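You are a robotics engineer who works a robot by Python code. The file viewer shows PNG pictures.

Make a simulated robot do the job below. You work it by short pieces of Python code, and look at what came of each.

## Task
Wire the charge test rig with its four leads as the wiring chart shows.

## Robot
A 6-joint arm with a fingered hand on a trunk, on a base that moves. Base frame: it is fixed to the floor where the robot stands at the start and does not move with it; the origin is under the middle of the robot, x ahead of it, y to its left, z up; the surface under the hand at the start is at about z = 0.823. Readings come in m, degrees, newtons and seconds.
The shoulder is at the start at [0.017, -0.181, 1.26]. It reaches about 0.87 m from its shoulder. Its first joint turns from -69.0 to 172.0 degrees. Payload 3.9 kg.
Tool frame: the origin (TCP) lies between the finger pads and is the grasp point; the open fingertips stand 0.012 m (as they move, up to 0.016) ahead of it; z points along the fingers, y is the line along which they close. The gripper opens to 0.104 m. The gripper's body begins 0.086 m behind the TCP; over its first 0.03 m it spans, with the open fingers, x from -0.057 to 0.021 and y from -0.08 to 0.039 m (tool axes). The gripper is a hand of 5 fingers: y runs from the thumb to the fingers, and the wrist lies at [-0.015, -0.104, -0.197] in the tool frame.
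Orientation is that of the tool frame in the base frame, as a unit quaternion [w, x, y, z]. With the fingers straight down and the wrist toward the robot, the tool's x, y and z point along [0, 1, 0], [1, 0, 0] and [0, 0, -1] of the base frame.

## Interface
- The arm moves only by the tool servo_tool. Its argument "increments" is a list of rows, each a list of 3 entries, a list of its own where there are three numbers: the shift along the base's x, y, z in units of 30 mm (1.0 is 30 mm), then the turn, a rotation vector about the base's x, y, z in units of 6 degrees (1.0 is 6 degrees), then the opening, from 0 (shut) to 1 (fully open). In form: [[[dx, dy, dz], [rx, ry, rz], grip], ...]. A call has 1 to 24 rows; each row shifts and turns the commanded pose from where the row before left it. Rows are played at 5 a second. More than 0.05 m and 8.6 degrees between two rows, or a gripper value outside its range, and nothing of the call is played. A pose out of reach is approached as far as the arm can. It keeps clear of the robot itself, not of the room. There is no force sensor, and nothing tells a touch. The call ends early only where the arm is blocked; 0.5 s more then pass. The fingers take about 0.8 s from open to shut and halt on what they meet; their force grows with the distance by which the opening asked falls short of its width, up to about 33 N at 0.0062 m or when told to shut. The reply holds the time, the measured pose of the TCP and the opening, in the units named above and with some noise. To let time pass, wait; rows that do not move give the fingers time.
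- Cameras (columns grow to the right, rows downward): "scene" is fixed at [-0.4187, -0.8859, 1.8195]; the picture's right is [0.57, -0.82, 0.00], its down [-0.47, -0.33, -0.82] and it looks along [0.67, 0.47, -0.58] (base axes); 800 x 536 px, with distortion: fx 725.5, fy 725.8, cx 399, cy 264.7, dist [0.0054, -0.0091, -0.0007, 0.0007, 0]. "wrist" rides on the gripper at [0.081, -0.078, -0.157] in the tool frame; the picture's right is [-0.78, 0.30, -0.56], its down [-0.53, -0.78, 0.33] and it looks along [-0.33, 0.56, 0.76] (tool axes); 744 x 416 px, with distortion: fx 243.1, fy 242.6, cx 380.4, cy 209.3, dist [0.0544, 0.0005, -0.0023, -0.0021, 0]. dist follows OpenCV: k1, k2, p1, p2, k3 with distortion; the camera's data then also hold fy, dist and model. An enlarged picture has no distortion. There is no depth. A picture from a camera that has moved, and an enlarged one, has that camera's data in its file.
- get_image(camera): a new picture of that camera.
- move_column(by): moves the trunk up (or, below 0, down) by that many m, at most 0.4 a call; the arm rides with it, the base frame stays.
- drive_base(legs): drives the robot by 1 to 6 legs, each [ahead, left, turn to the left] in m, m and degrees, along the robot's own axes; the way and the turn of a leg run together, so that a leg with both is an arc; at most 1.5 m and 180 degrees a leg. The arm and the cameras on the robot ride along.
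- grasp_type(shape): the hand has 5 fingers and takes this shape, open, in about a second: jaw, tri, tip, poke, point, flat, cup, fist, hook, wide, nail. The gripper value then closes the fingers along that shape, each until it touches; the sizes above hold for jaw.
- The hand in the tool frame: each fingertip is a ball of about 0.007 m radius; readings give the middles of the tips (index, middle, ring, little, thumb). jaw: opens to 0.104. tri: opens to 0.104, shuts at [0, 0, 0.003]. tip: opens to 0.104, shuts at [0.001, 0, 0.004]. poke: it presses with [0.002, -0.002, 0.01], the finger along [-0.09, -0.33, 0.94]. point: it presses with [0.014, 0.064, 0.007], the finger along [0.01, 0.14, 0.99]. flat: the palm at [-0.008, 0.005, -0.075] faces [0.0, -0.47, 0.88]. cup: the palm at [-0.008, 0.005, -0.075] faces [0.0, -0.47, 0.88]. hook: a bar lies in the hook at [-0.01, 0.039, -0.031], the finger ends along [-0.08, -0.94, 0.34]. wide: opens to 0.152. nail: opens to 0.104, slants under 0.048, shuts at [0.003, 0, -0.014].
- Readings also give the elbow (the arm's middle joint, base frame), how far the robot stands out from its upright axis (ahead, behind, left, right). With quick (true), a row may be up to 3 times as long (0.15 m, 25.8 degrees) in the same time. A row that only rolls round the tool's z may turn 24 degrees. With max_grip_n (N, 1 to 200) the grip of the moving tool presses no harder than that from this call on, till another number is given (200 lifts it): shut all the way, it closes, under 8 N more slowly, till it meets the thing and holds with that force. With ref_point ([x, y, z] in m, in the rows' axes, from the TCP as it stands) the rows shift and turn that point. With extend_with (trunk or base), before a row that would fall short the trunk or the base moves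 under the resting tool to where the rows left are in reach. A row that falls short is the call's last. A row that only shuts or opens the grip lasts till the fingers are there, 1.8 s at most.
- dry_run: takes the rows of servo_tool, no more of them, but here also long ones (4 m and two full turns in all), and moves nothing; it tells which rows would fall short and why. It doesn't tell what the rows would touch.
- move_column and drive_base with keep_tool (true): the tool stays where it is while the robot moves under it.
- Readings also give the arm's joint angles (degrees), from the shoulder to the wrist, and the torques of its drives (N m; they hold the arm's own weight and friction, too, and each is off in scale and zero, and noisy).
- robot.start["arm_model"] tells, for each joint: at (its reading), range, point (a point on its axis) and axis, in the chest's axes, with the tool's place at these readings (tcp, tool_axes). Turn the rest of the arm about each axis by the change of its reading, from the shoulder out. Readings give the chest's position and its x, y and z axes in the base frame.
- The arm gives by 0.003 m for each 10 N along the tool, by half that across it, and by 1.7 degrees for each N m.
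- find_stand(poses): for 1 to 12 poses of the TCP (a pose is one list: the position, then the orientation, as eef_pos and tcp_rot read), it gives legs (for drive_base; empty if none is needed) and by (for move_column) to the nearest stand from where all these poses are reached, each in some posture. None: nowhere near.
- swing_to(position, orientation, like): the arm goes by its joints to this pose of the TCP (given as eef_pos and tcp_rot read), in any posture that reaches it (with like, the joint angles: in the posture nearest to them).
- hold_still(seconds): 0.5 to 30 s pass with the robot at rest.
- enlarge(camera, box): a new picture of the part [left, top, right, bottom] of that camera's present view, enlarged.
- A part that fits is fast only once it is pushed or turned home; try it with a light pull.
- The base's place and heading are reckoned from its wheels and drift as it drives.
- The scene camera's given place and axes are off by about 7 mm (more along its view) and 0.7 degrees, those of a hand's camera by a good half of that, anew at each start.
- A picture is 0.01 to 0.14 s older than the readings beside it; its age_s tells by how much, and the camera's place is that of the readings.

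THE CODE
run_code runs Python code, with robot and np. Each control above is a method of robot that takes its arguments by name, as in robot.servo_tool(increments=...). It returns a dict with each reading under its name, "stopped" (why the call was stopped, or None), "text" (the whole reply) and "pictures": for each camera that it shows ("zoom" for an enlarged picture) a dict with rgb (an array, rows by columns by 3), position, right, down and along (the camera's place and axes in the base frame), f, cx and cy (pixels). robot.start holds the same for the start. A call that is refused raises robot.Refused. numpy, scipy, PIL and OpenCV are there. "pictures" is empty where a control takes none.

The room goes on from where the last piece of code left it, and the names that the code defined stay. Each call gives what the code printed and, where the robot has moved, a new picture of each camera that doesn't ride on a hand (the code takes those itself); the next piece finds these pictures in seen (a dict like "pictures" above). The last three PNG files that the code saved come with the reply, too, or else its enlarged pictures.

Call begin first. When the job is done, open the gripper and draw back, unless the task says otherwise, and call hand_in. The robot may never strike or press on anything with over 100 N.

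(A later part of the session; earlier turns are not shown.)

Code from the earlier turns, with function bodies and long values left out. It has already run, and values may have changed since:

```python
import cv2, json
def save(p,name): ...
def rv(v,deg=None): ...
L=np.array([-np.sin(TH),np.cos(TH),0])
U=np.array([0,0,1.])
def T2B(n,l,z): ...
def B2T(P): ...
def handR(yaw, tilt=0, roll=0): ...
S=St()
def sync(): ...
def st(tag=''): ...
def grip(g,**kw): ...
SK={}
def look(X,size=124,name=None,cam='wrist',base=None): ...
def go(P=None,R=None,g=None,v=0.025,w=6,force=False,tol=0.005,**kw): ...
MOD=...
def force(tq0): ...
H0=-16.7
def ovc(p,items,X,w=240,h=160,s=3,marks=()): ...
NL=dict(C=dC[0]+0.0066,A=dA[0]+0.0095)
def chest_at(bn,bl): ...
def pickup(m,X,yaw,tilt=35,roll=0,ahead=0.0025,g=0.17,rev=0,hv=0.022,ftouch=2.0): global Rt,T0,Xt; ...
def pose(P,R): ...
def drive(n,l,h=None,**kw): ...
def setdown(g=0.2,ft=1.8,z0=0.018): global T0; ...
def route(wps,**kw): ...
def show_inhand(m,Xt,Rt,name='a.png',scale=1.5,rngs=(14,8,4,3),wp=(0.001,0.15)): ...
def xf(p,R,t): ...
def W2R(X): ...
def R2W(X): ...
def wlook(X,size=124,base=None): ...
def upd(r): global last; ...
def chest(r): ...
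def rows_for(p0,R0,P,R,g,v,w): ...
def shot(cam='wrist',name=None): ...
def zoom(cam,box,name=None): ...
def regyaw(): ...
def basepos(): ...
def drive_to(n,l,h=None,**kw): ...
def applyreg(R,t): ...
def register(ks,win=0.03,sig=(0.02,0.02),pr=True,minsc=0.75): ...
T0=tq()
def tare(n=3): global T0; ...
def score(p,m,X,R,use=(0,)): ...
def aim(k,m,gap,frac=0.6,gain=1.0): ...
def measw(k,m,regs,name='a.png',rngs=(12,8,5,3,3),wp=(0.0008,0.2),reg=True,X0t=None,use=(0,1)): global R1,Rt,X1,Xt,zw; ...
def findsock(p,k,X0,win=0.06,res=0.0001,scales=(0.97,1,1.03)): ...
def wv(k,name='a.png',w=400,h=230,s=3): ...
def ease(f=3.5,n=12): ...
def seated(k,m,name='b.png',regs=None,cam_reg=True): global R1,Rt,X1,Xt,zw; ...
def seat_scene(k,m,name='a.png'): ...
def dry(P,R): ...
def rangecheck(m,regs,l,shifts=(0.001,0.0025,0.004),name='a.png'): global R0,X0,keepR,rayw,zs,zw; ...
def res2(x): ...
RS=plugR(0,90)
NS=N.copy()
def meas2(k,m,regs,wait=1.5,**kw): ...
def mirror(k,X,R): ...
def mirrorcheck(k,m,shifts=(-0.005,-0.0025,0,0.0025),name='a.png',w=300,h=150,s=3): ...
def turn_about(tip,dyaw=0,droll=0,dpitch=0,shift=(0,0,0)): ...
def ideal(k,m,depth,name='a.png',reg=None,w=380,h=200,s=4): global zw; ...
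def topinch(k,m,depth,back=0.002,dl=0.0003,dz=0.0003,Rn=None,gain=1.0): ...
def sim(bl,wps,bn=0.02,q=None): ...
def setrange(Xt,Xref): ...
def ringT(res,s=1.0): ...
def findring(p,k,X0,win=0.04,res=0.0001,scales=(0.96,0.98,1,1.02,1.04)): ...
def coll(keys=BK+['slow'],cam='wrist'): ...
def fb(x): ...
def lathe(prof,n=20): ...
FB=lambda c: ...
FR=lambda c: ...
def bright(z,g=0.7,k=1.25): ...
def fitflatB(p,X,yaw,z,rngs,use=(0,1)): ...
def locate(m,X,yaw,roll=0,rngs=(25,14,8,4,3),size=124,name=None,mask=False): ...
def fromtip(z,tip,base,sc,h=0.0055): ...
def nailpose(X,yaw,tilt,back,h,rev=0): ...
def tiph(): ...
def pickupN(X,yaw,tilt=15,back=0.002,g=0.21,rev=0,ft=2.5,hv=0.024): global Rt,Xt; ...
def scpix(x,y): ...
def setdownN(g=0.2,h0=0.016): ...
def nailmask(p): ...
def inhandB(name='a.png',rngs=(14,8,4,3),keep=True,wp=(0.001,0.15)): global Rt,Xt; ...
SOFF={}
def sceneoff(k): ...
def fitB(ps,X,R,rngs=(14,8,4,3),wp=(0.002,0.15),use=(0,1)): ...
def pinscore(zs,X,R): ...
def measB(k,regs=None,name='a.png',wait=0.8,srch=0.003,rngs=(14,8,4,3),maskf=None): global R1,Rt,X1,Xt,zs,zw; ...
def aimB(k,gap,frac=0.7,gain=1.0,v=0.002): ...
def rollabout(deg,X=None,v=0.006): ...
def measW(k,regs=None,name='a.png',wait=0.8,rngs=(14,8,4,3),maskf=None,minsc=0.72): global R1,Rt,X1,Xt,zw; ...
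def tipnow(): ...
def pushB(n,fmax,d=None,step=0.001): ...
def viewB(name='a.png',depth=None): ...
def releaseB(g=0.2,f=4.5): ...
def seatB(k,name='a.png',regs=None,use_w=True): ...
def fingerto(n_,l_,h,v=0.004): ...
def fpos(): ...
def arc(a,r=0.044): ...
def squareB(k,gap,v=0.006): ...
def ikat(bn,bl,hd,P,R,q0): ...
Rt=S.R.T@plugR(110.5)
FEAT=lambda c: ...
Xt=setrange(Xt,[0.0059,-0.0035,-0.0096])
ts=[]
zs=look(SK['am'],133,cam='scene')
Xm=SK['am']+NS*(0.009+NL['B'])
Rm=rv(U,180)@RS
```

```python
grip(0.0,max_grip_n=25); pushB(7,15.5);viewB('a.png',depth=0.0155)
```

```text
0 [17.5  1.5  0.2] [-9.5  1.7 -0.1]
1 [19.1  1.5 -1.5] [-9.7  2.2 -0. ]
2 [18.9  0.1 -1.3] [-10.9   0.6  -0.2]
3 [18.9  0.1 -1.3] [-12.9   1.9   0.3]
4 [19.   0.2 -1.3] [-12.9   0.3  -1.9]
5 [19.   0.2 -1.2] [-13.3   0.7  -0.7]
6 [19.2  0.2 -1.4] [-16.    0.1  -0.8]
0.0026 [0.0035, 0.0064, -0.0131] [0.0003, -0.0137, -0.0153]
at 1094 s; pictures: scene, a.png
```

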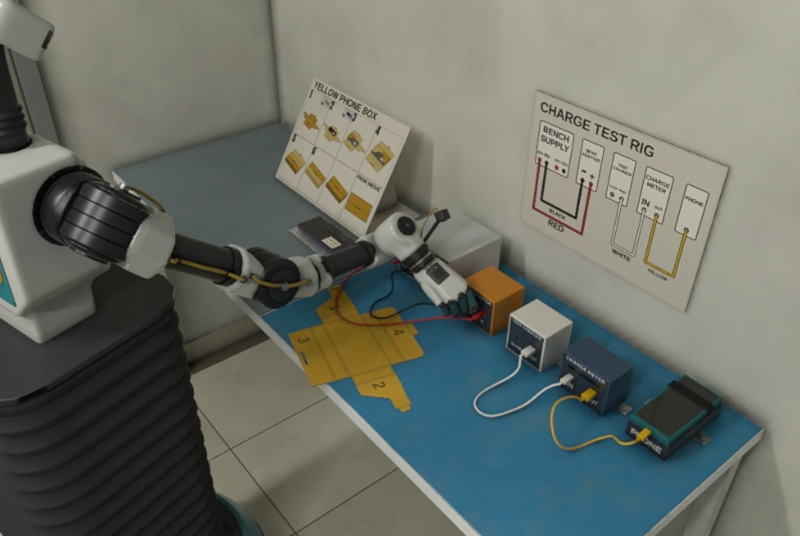

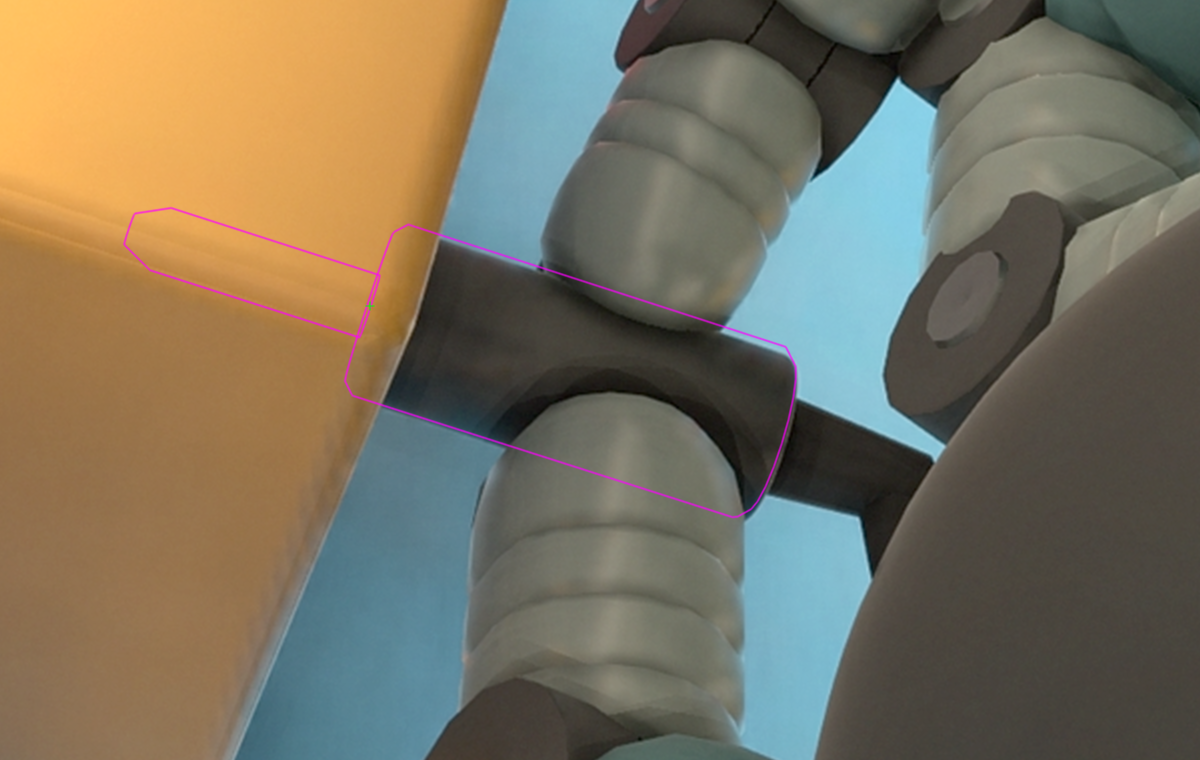

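```python
for i in range(16):
    go(S.cp-NS*0.001,force=True,tol=0.02);F=force(T0);print(i,tipnow().round(1),F.round(1))
    if F[0]>3:break
viewB('b.png',depth=0.0155)
pushB(12,11)
releaseB()
go(S.cp+U*0.022-NS*0.003,v=0.005); go(S.cp+U*0.015-NS*0.06,v=0.012); sync(); go(S.cp-NS*0.02,handR(H0-10,30,0))
_=seatB('am',regs=['m12','slow','p12'])
```

```text
0 [19.2  0.2 -1.3] [-15.2   0.7  -1.2]
1 [19.1  0.2 -1.4] [-14.2   1.5   0.8]
2 [19.1  0.2 -1.4] [-14.6   1.2   0.6]
3 [19.1  0.2 -1.3] [-11.3   1.3   0.4]
4 [18.9  0.2 -1.3] [-7.7  0.9 -0.5]
5 [18.7  0.3 -1.3] [-5.8 -0.6 -0.7]
6 [18.6  0.3 -1.2] [-5.1  0.7 -1.7]
7 [18.   1.2  1.4] [-2.8 -1.2 -2.1]
8 [17.5  1.2  1.4] [ 0.1 -1.  -1.9]
9 [17.1  0.8 -0.2] [ 1.6  1.  -1.5]
10 [16.9  1.  -0. ] [ 4.7 -1.9 -3.1]
0.0016 [0.0035, 0.0064, -0.0131] [0.0035, -0.0129, -0.0156]
0 [16.8  1.1 -0.2] [ 1.2 -0.1 -2.4]
1 [16.9  1.  -0.3] [ 0.4  0.9 -2. ]
2 [17.   0.8 -0.4] [-3.4  1.4 -1.8]
3 [17.1  0.8 -0.4] [-5.9  0.3 -2.6]
4 [17.5  0.8 -0.4] [-8.1 -0.4 -1.6]
5 [16.9  0.8 -0.3] [-10.7   1.9  -1. ]
6 [16.9  0.8 -0.3] [-9.8  1.6 -1.8]
7 [17.2  0.8 -0.3] [-12.    0.4  -1.5]
eased 4 [-2.2 -0.2 -1.8]
reg ['m12', 'slow'] step [-0.3  0.1 -1.3] [ 0.02  0.03 -0.03] res [0.02 0.03]
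at 1109 s; pictures: scene, b.png, a.png
```

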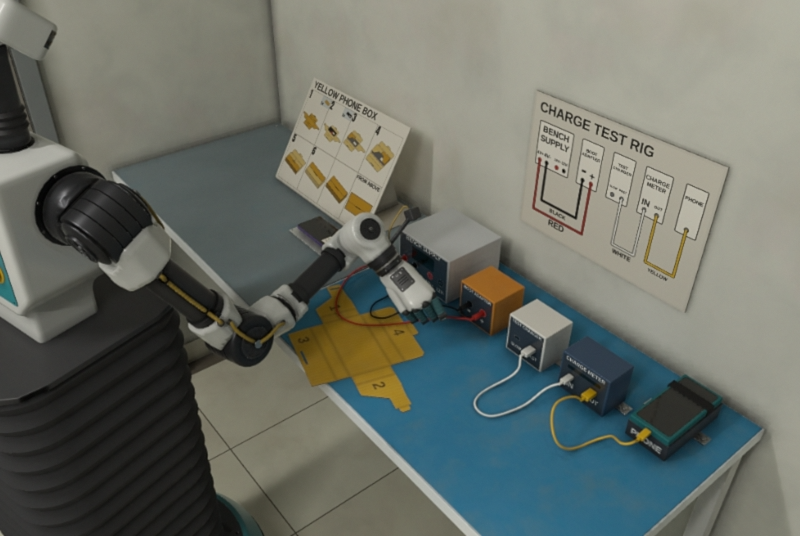

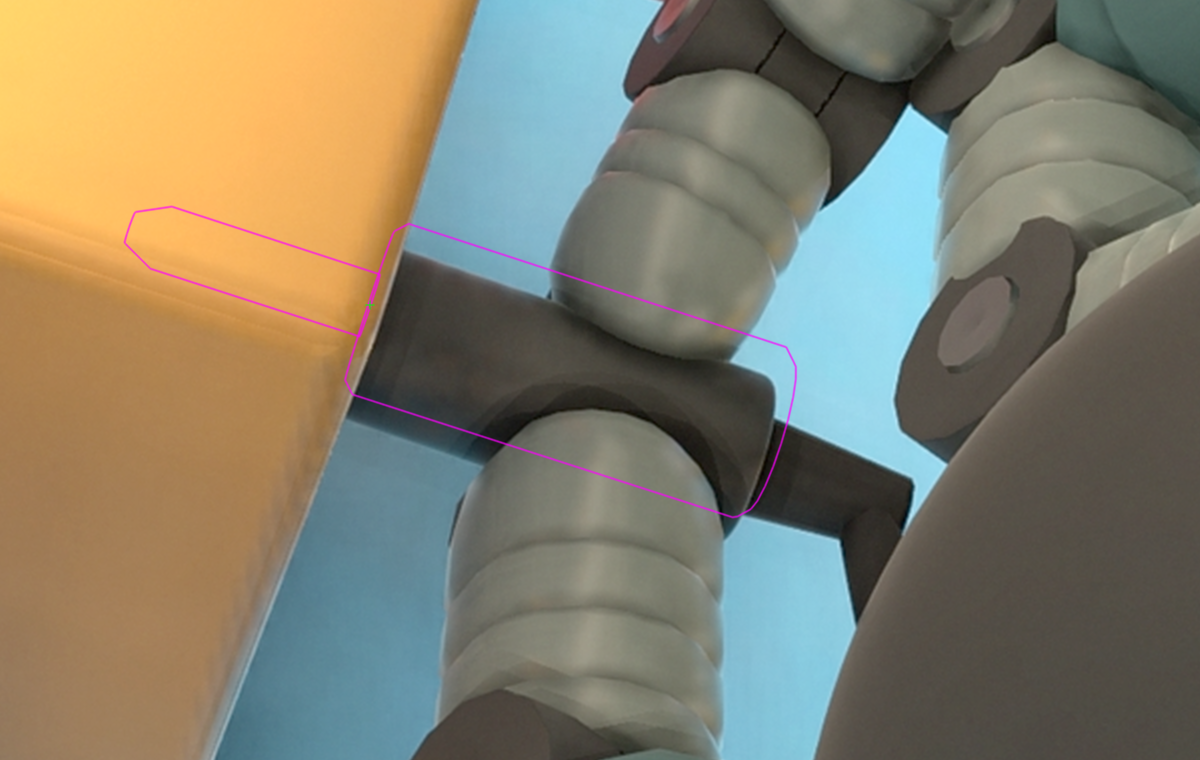

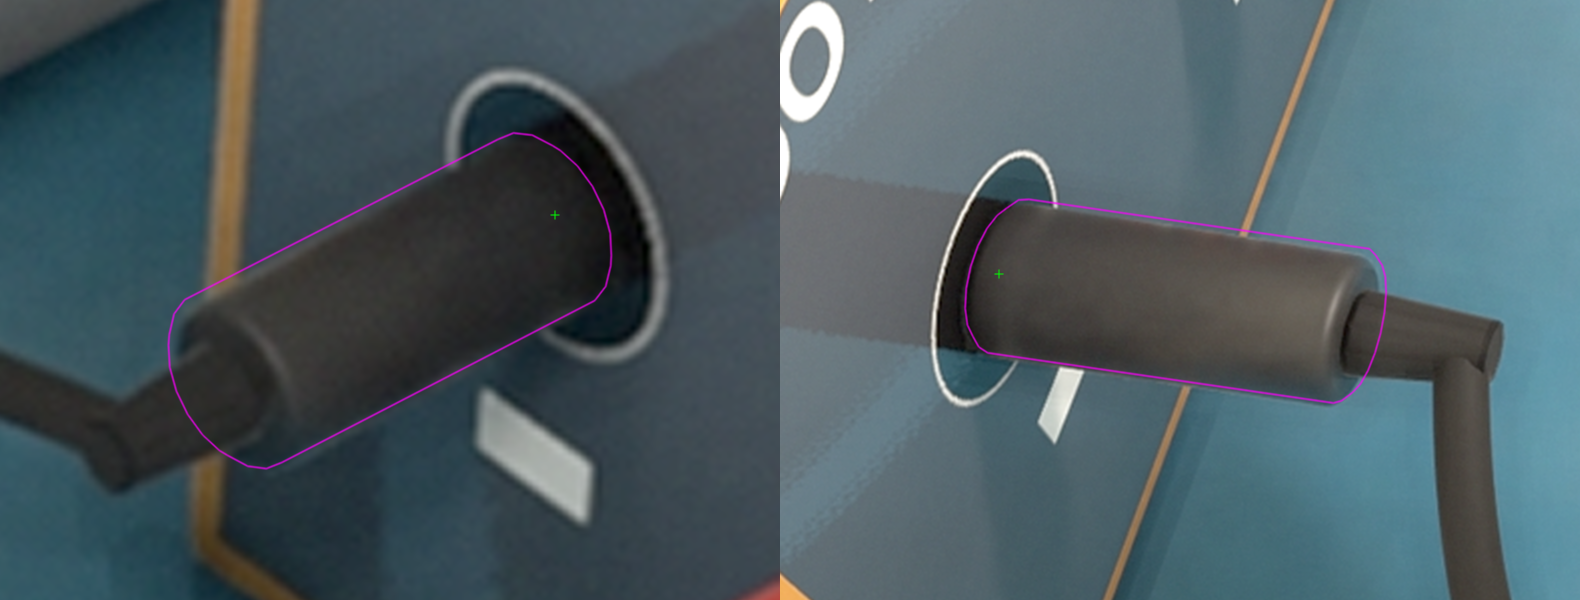

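```python
pw=shot('wrist');save(bright(pw)['rgb'],'c.png')
P,R=T2B(0.58,-0.14,0.96),handR(H0-5,22)
if dry(P,R):go(P,R,v=0.015)
grip(1.0,max_grip_n=200)
drive(-0.28,0.30);st()
upd(robot.hold_still(seconds=3))
ims=[]
print(list(SK))
z1=look(T2B(0.70,-0.04,0.86),180,cam='scene');z2=look(T2B(0.70,-0.48,0.85),260,cam='scene')
save(np.hstack([bright(z1)['rgb'],bright(z2)['rgb']]),'a.png')
z3=zoom('scene',[500,85,780,320]);save(z3['rgb'],'b.png')
```

```text
every row is in reach
base (array([-0.2847,  0.2979]), np.float64(-0.2936029189595475)) 1118.2
 T [ 0.2838 -0.0028  0.9584] err [0. 0. 0.] rot err [0. 0. 0.] w 0.098 q [  21.6   16.8  100.3  -27.8 -110.1  101.6] elb [-0.05  0.07  0.97] t 1119.1
['slow', 'fast', 'IN', 'OUT', 'phone', 'p4', 'm4', 'p12', 'm12', 'am', 'ap', 'amh']
at 1124 s; pictures: scene, c.png, a.png, b.png
```

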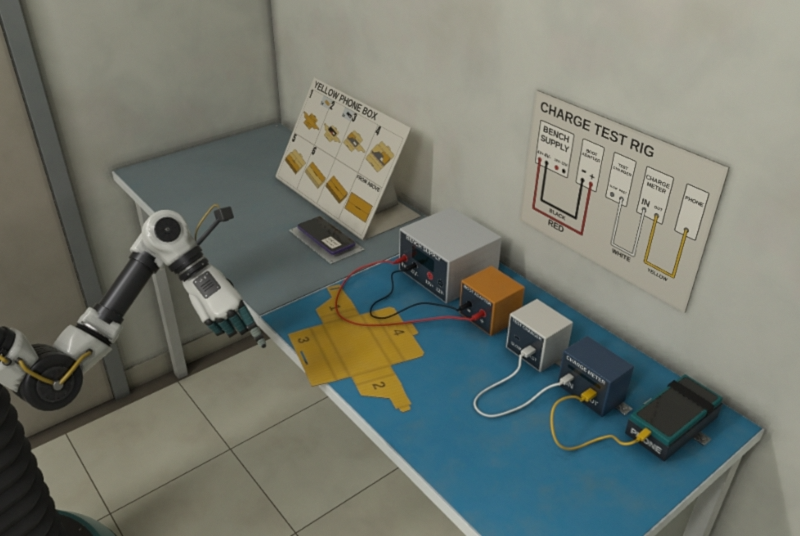

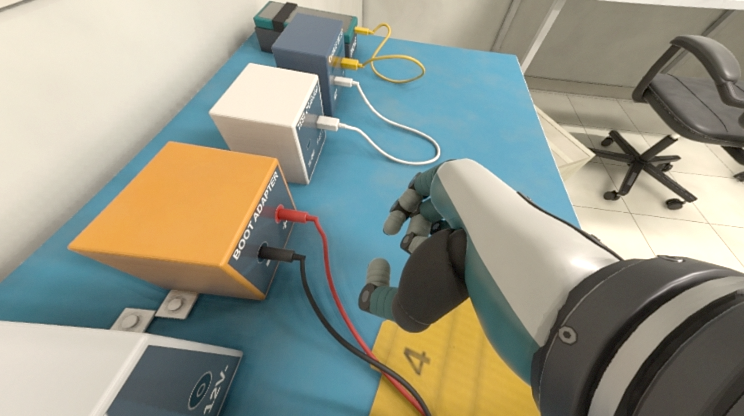

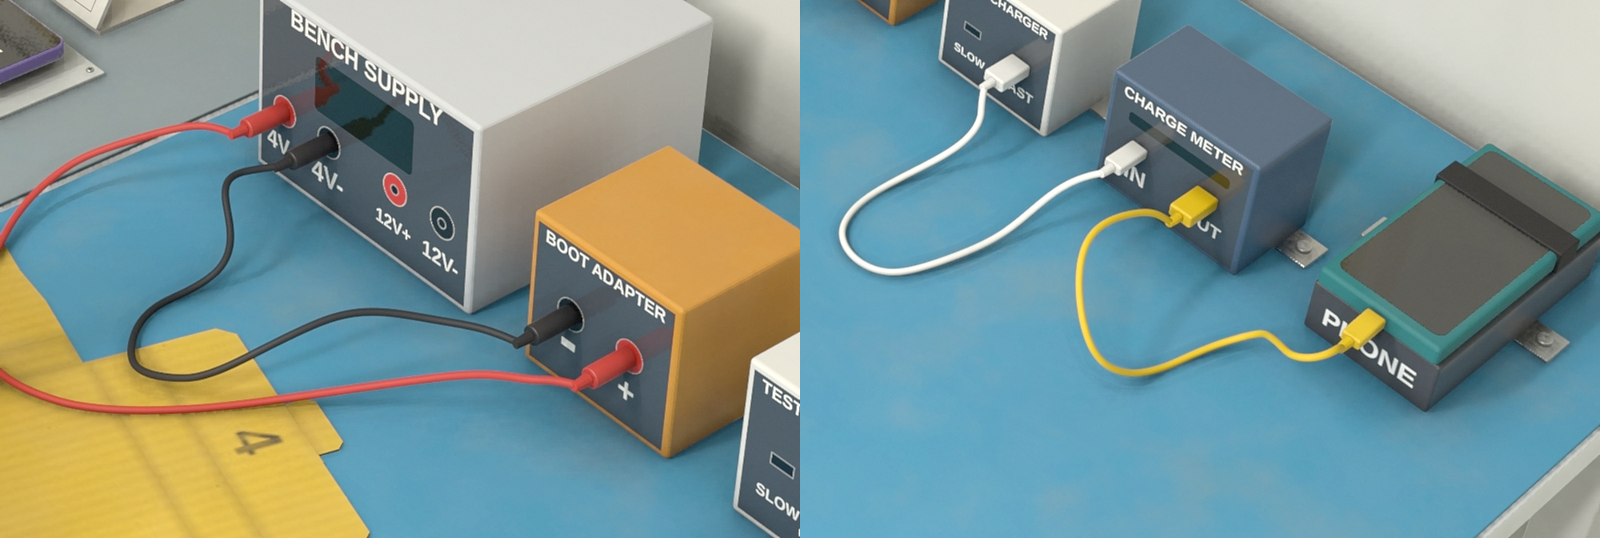

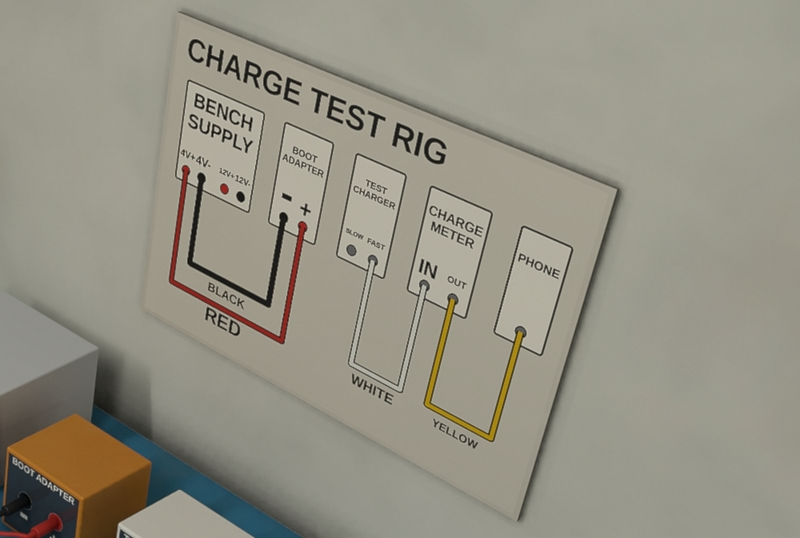

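```python
tiles=[]
for k in ['p4','m4','am','ap','fast','IN','OUT','phone']:
    X0=SK[k]-NS*0.0131;zs=look(X0,133,cam='scene');zs['position']=zs['position']+SOFF.get(k,0)
    it=[([MOD['B'][0]],X0,RS)] if k in('p4','m4','am','ap') else []
    t=ovc(bright(zs),it,X0,w=130,h=100,s=3,marks=[SK[k]]).copy();cv2.putText(t,k,(5,20),0,0.7,(255,255,255),2);tiles.append(t)
save(np.vstack([np.hstack(tiles[:4]),np.hstack(tiles[4:])]),'a.png')
a=robot.start['pictures']['scene']['rgb'];b_=robot.get_image(camera='scene')['pictures']['scene']['rgb']
save(np.hstack([a,((a.astype(int)+b_)//2).astype(np.uint8)]),'b.png')
```

```text
at 1128 s; pictures: a.png, b.png
```

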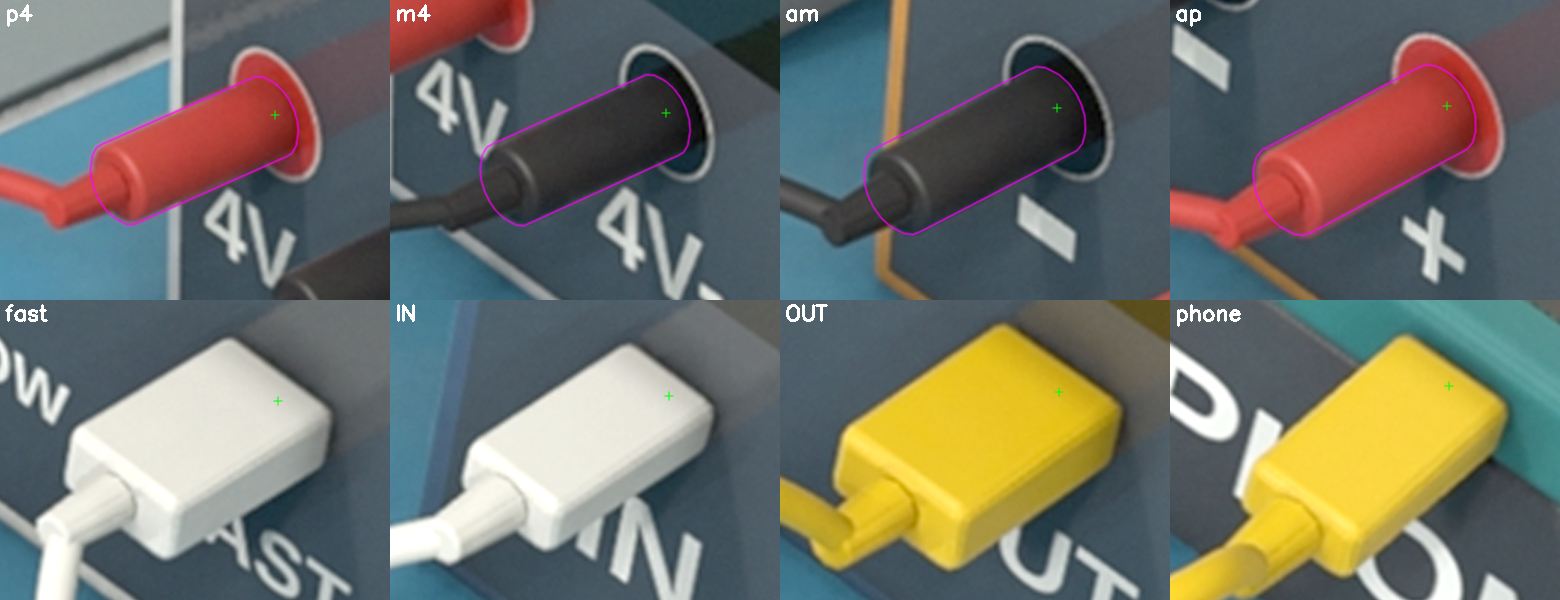

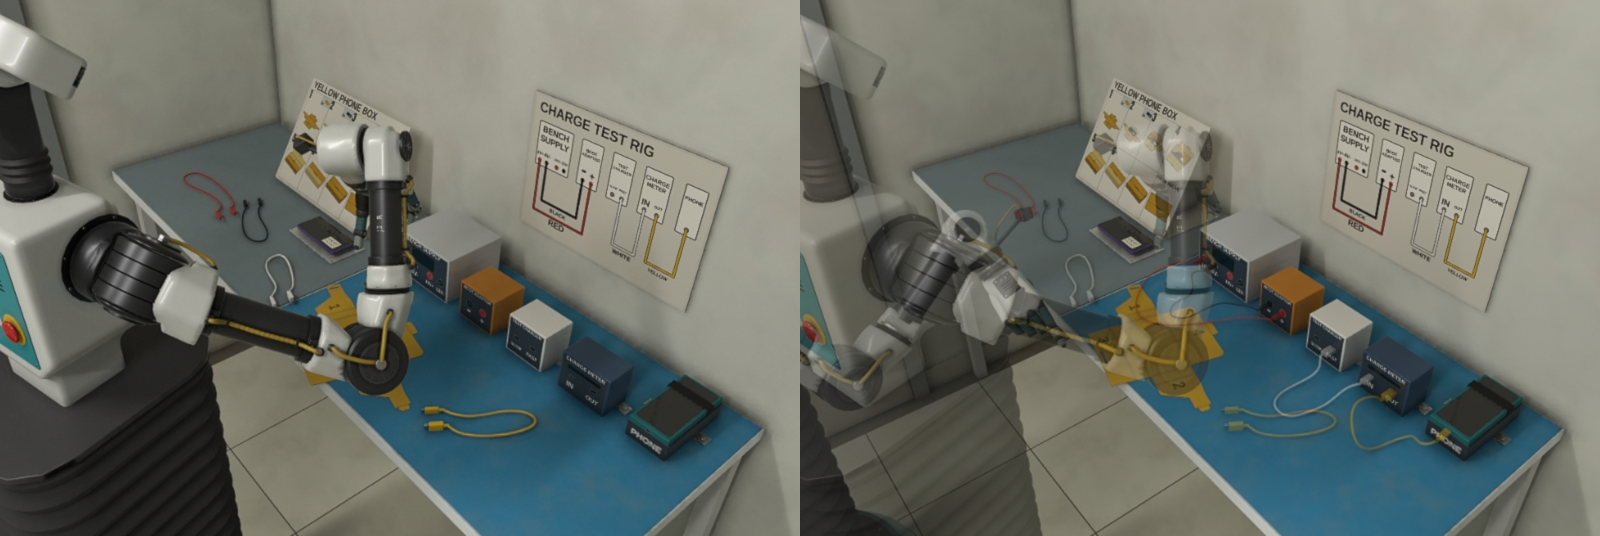

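Request:
hand_in()

```text
Handed in.
```

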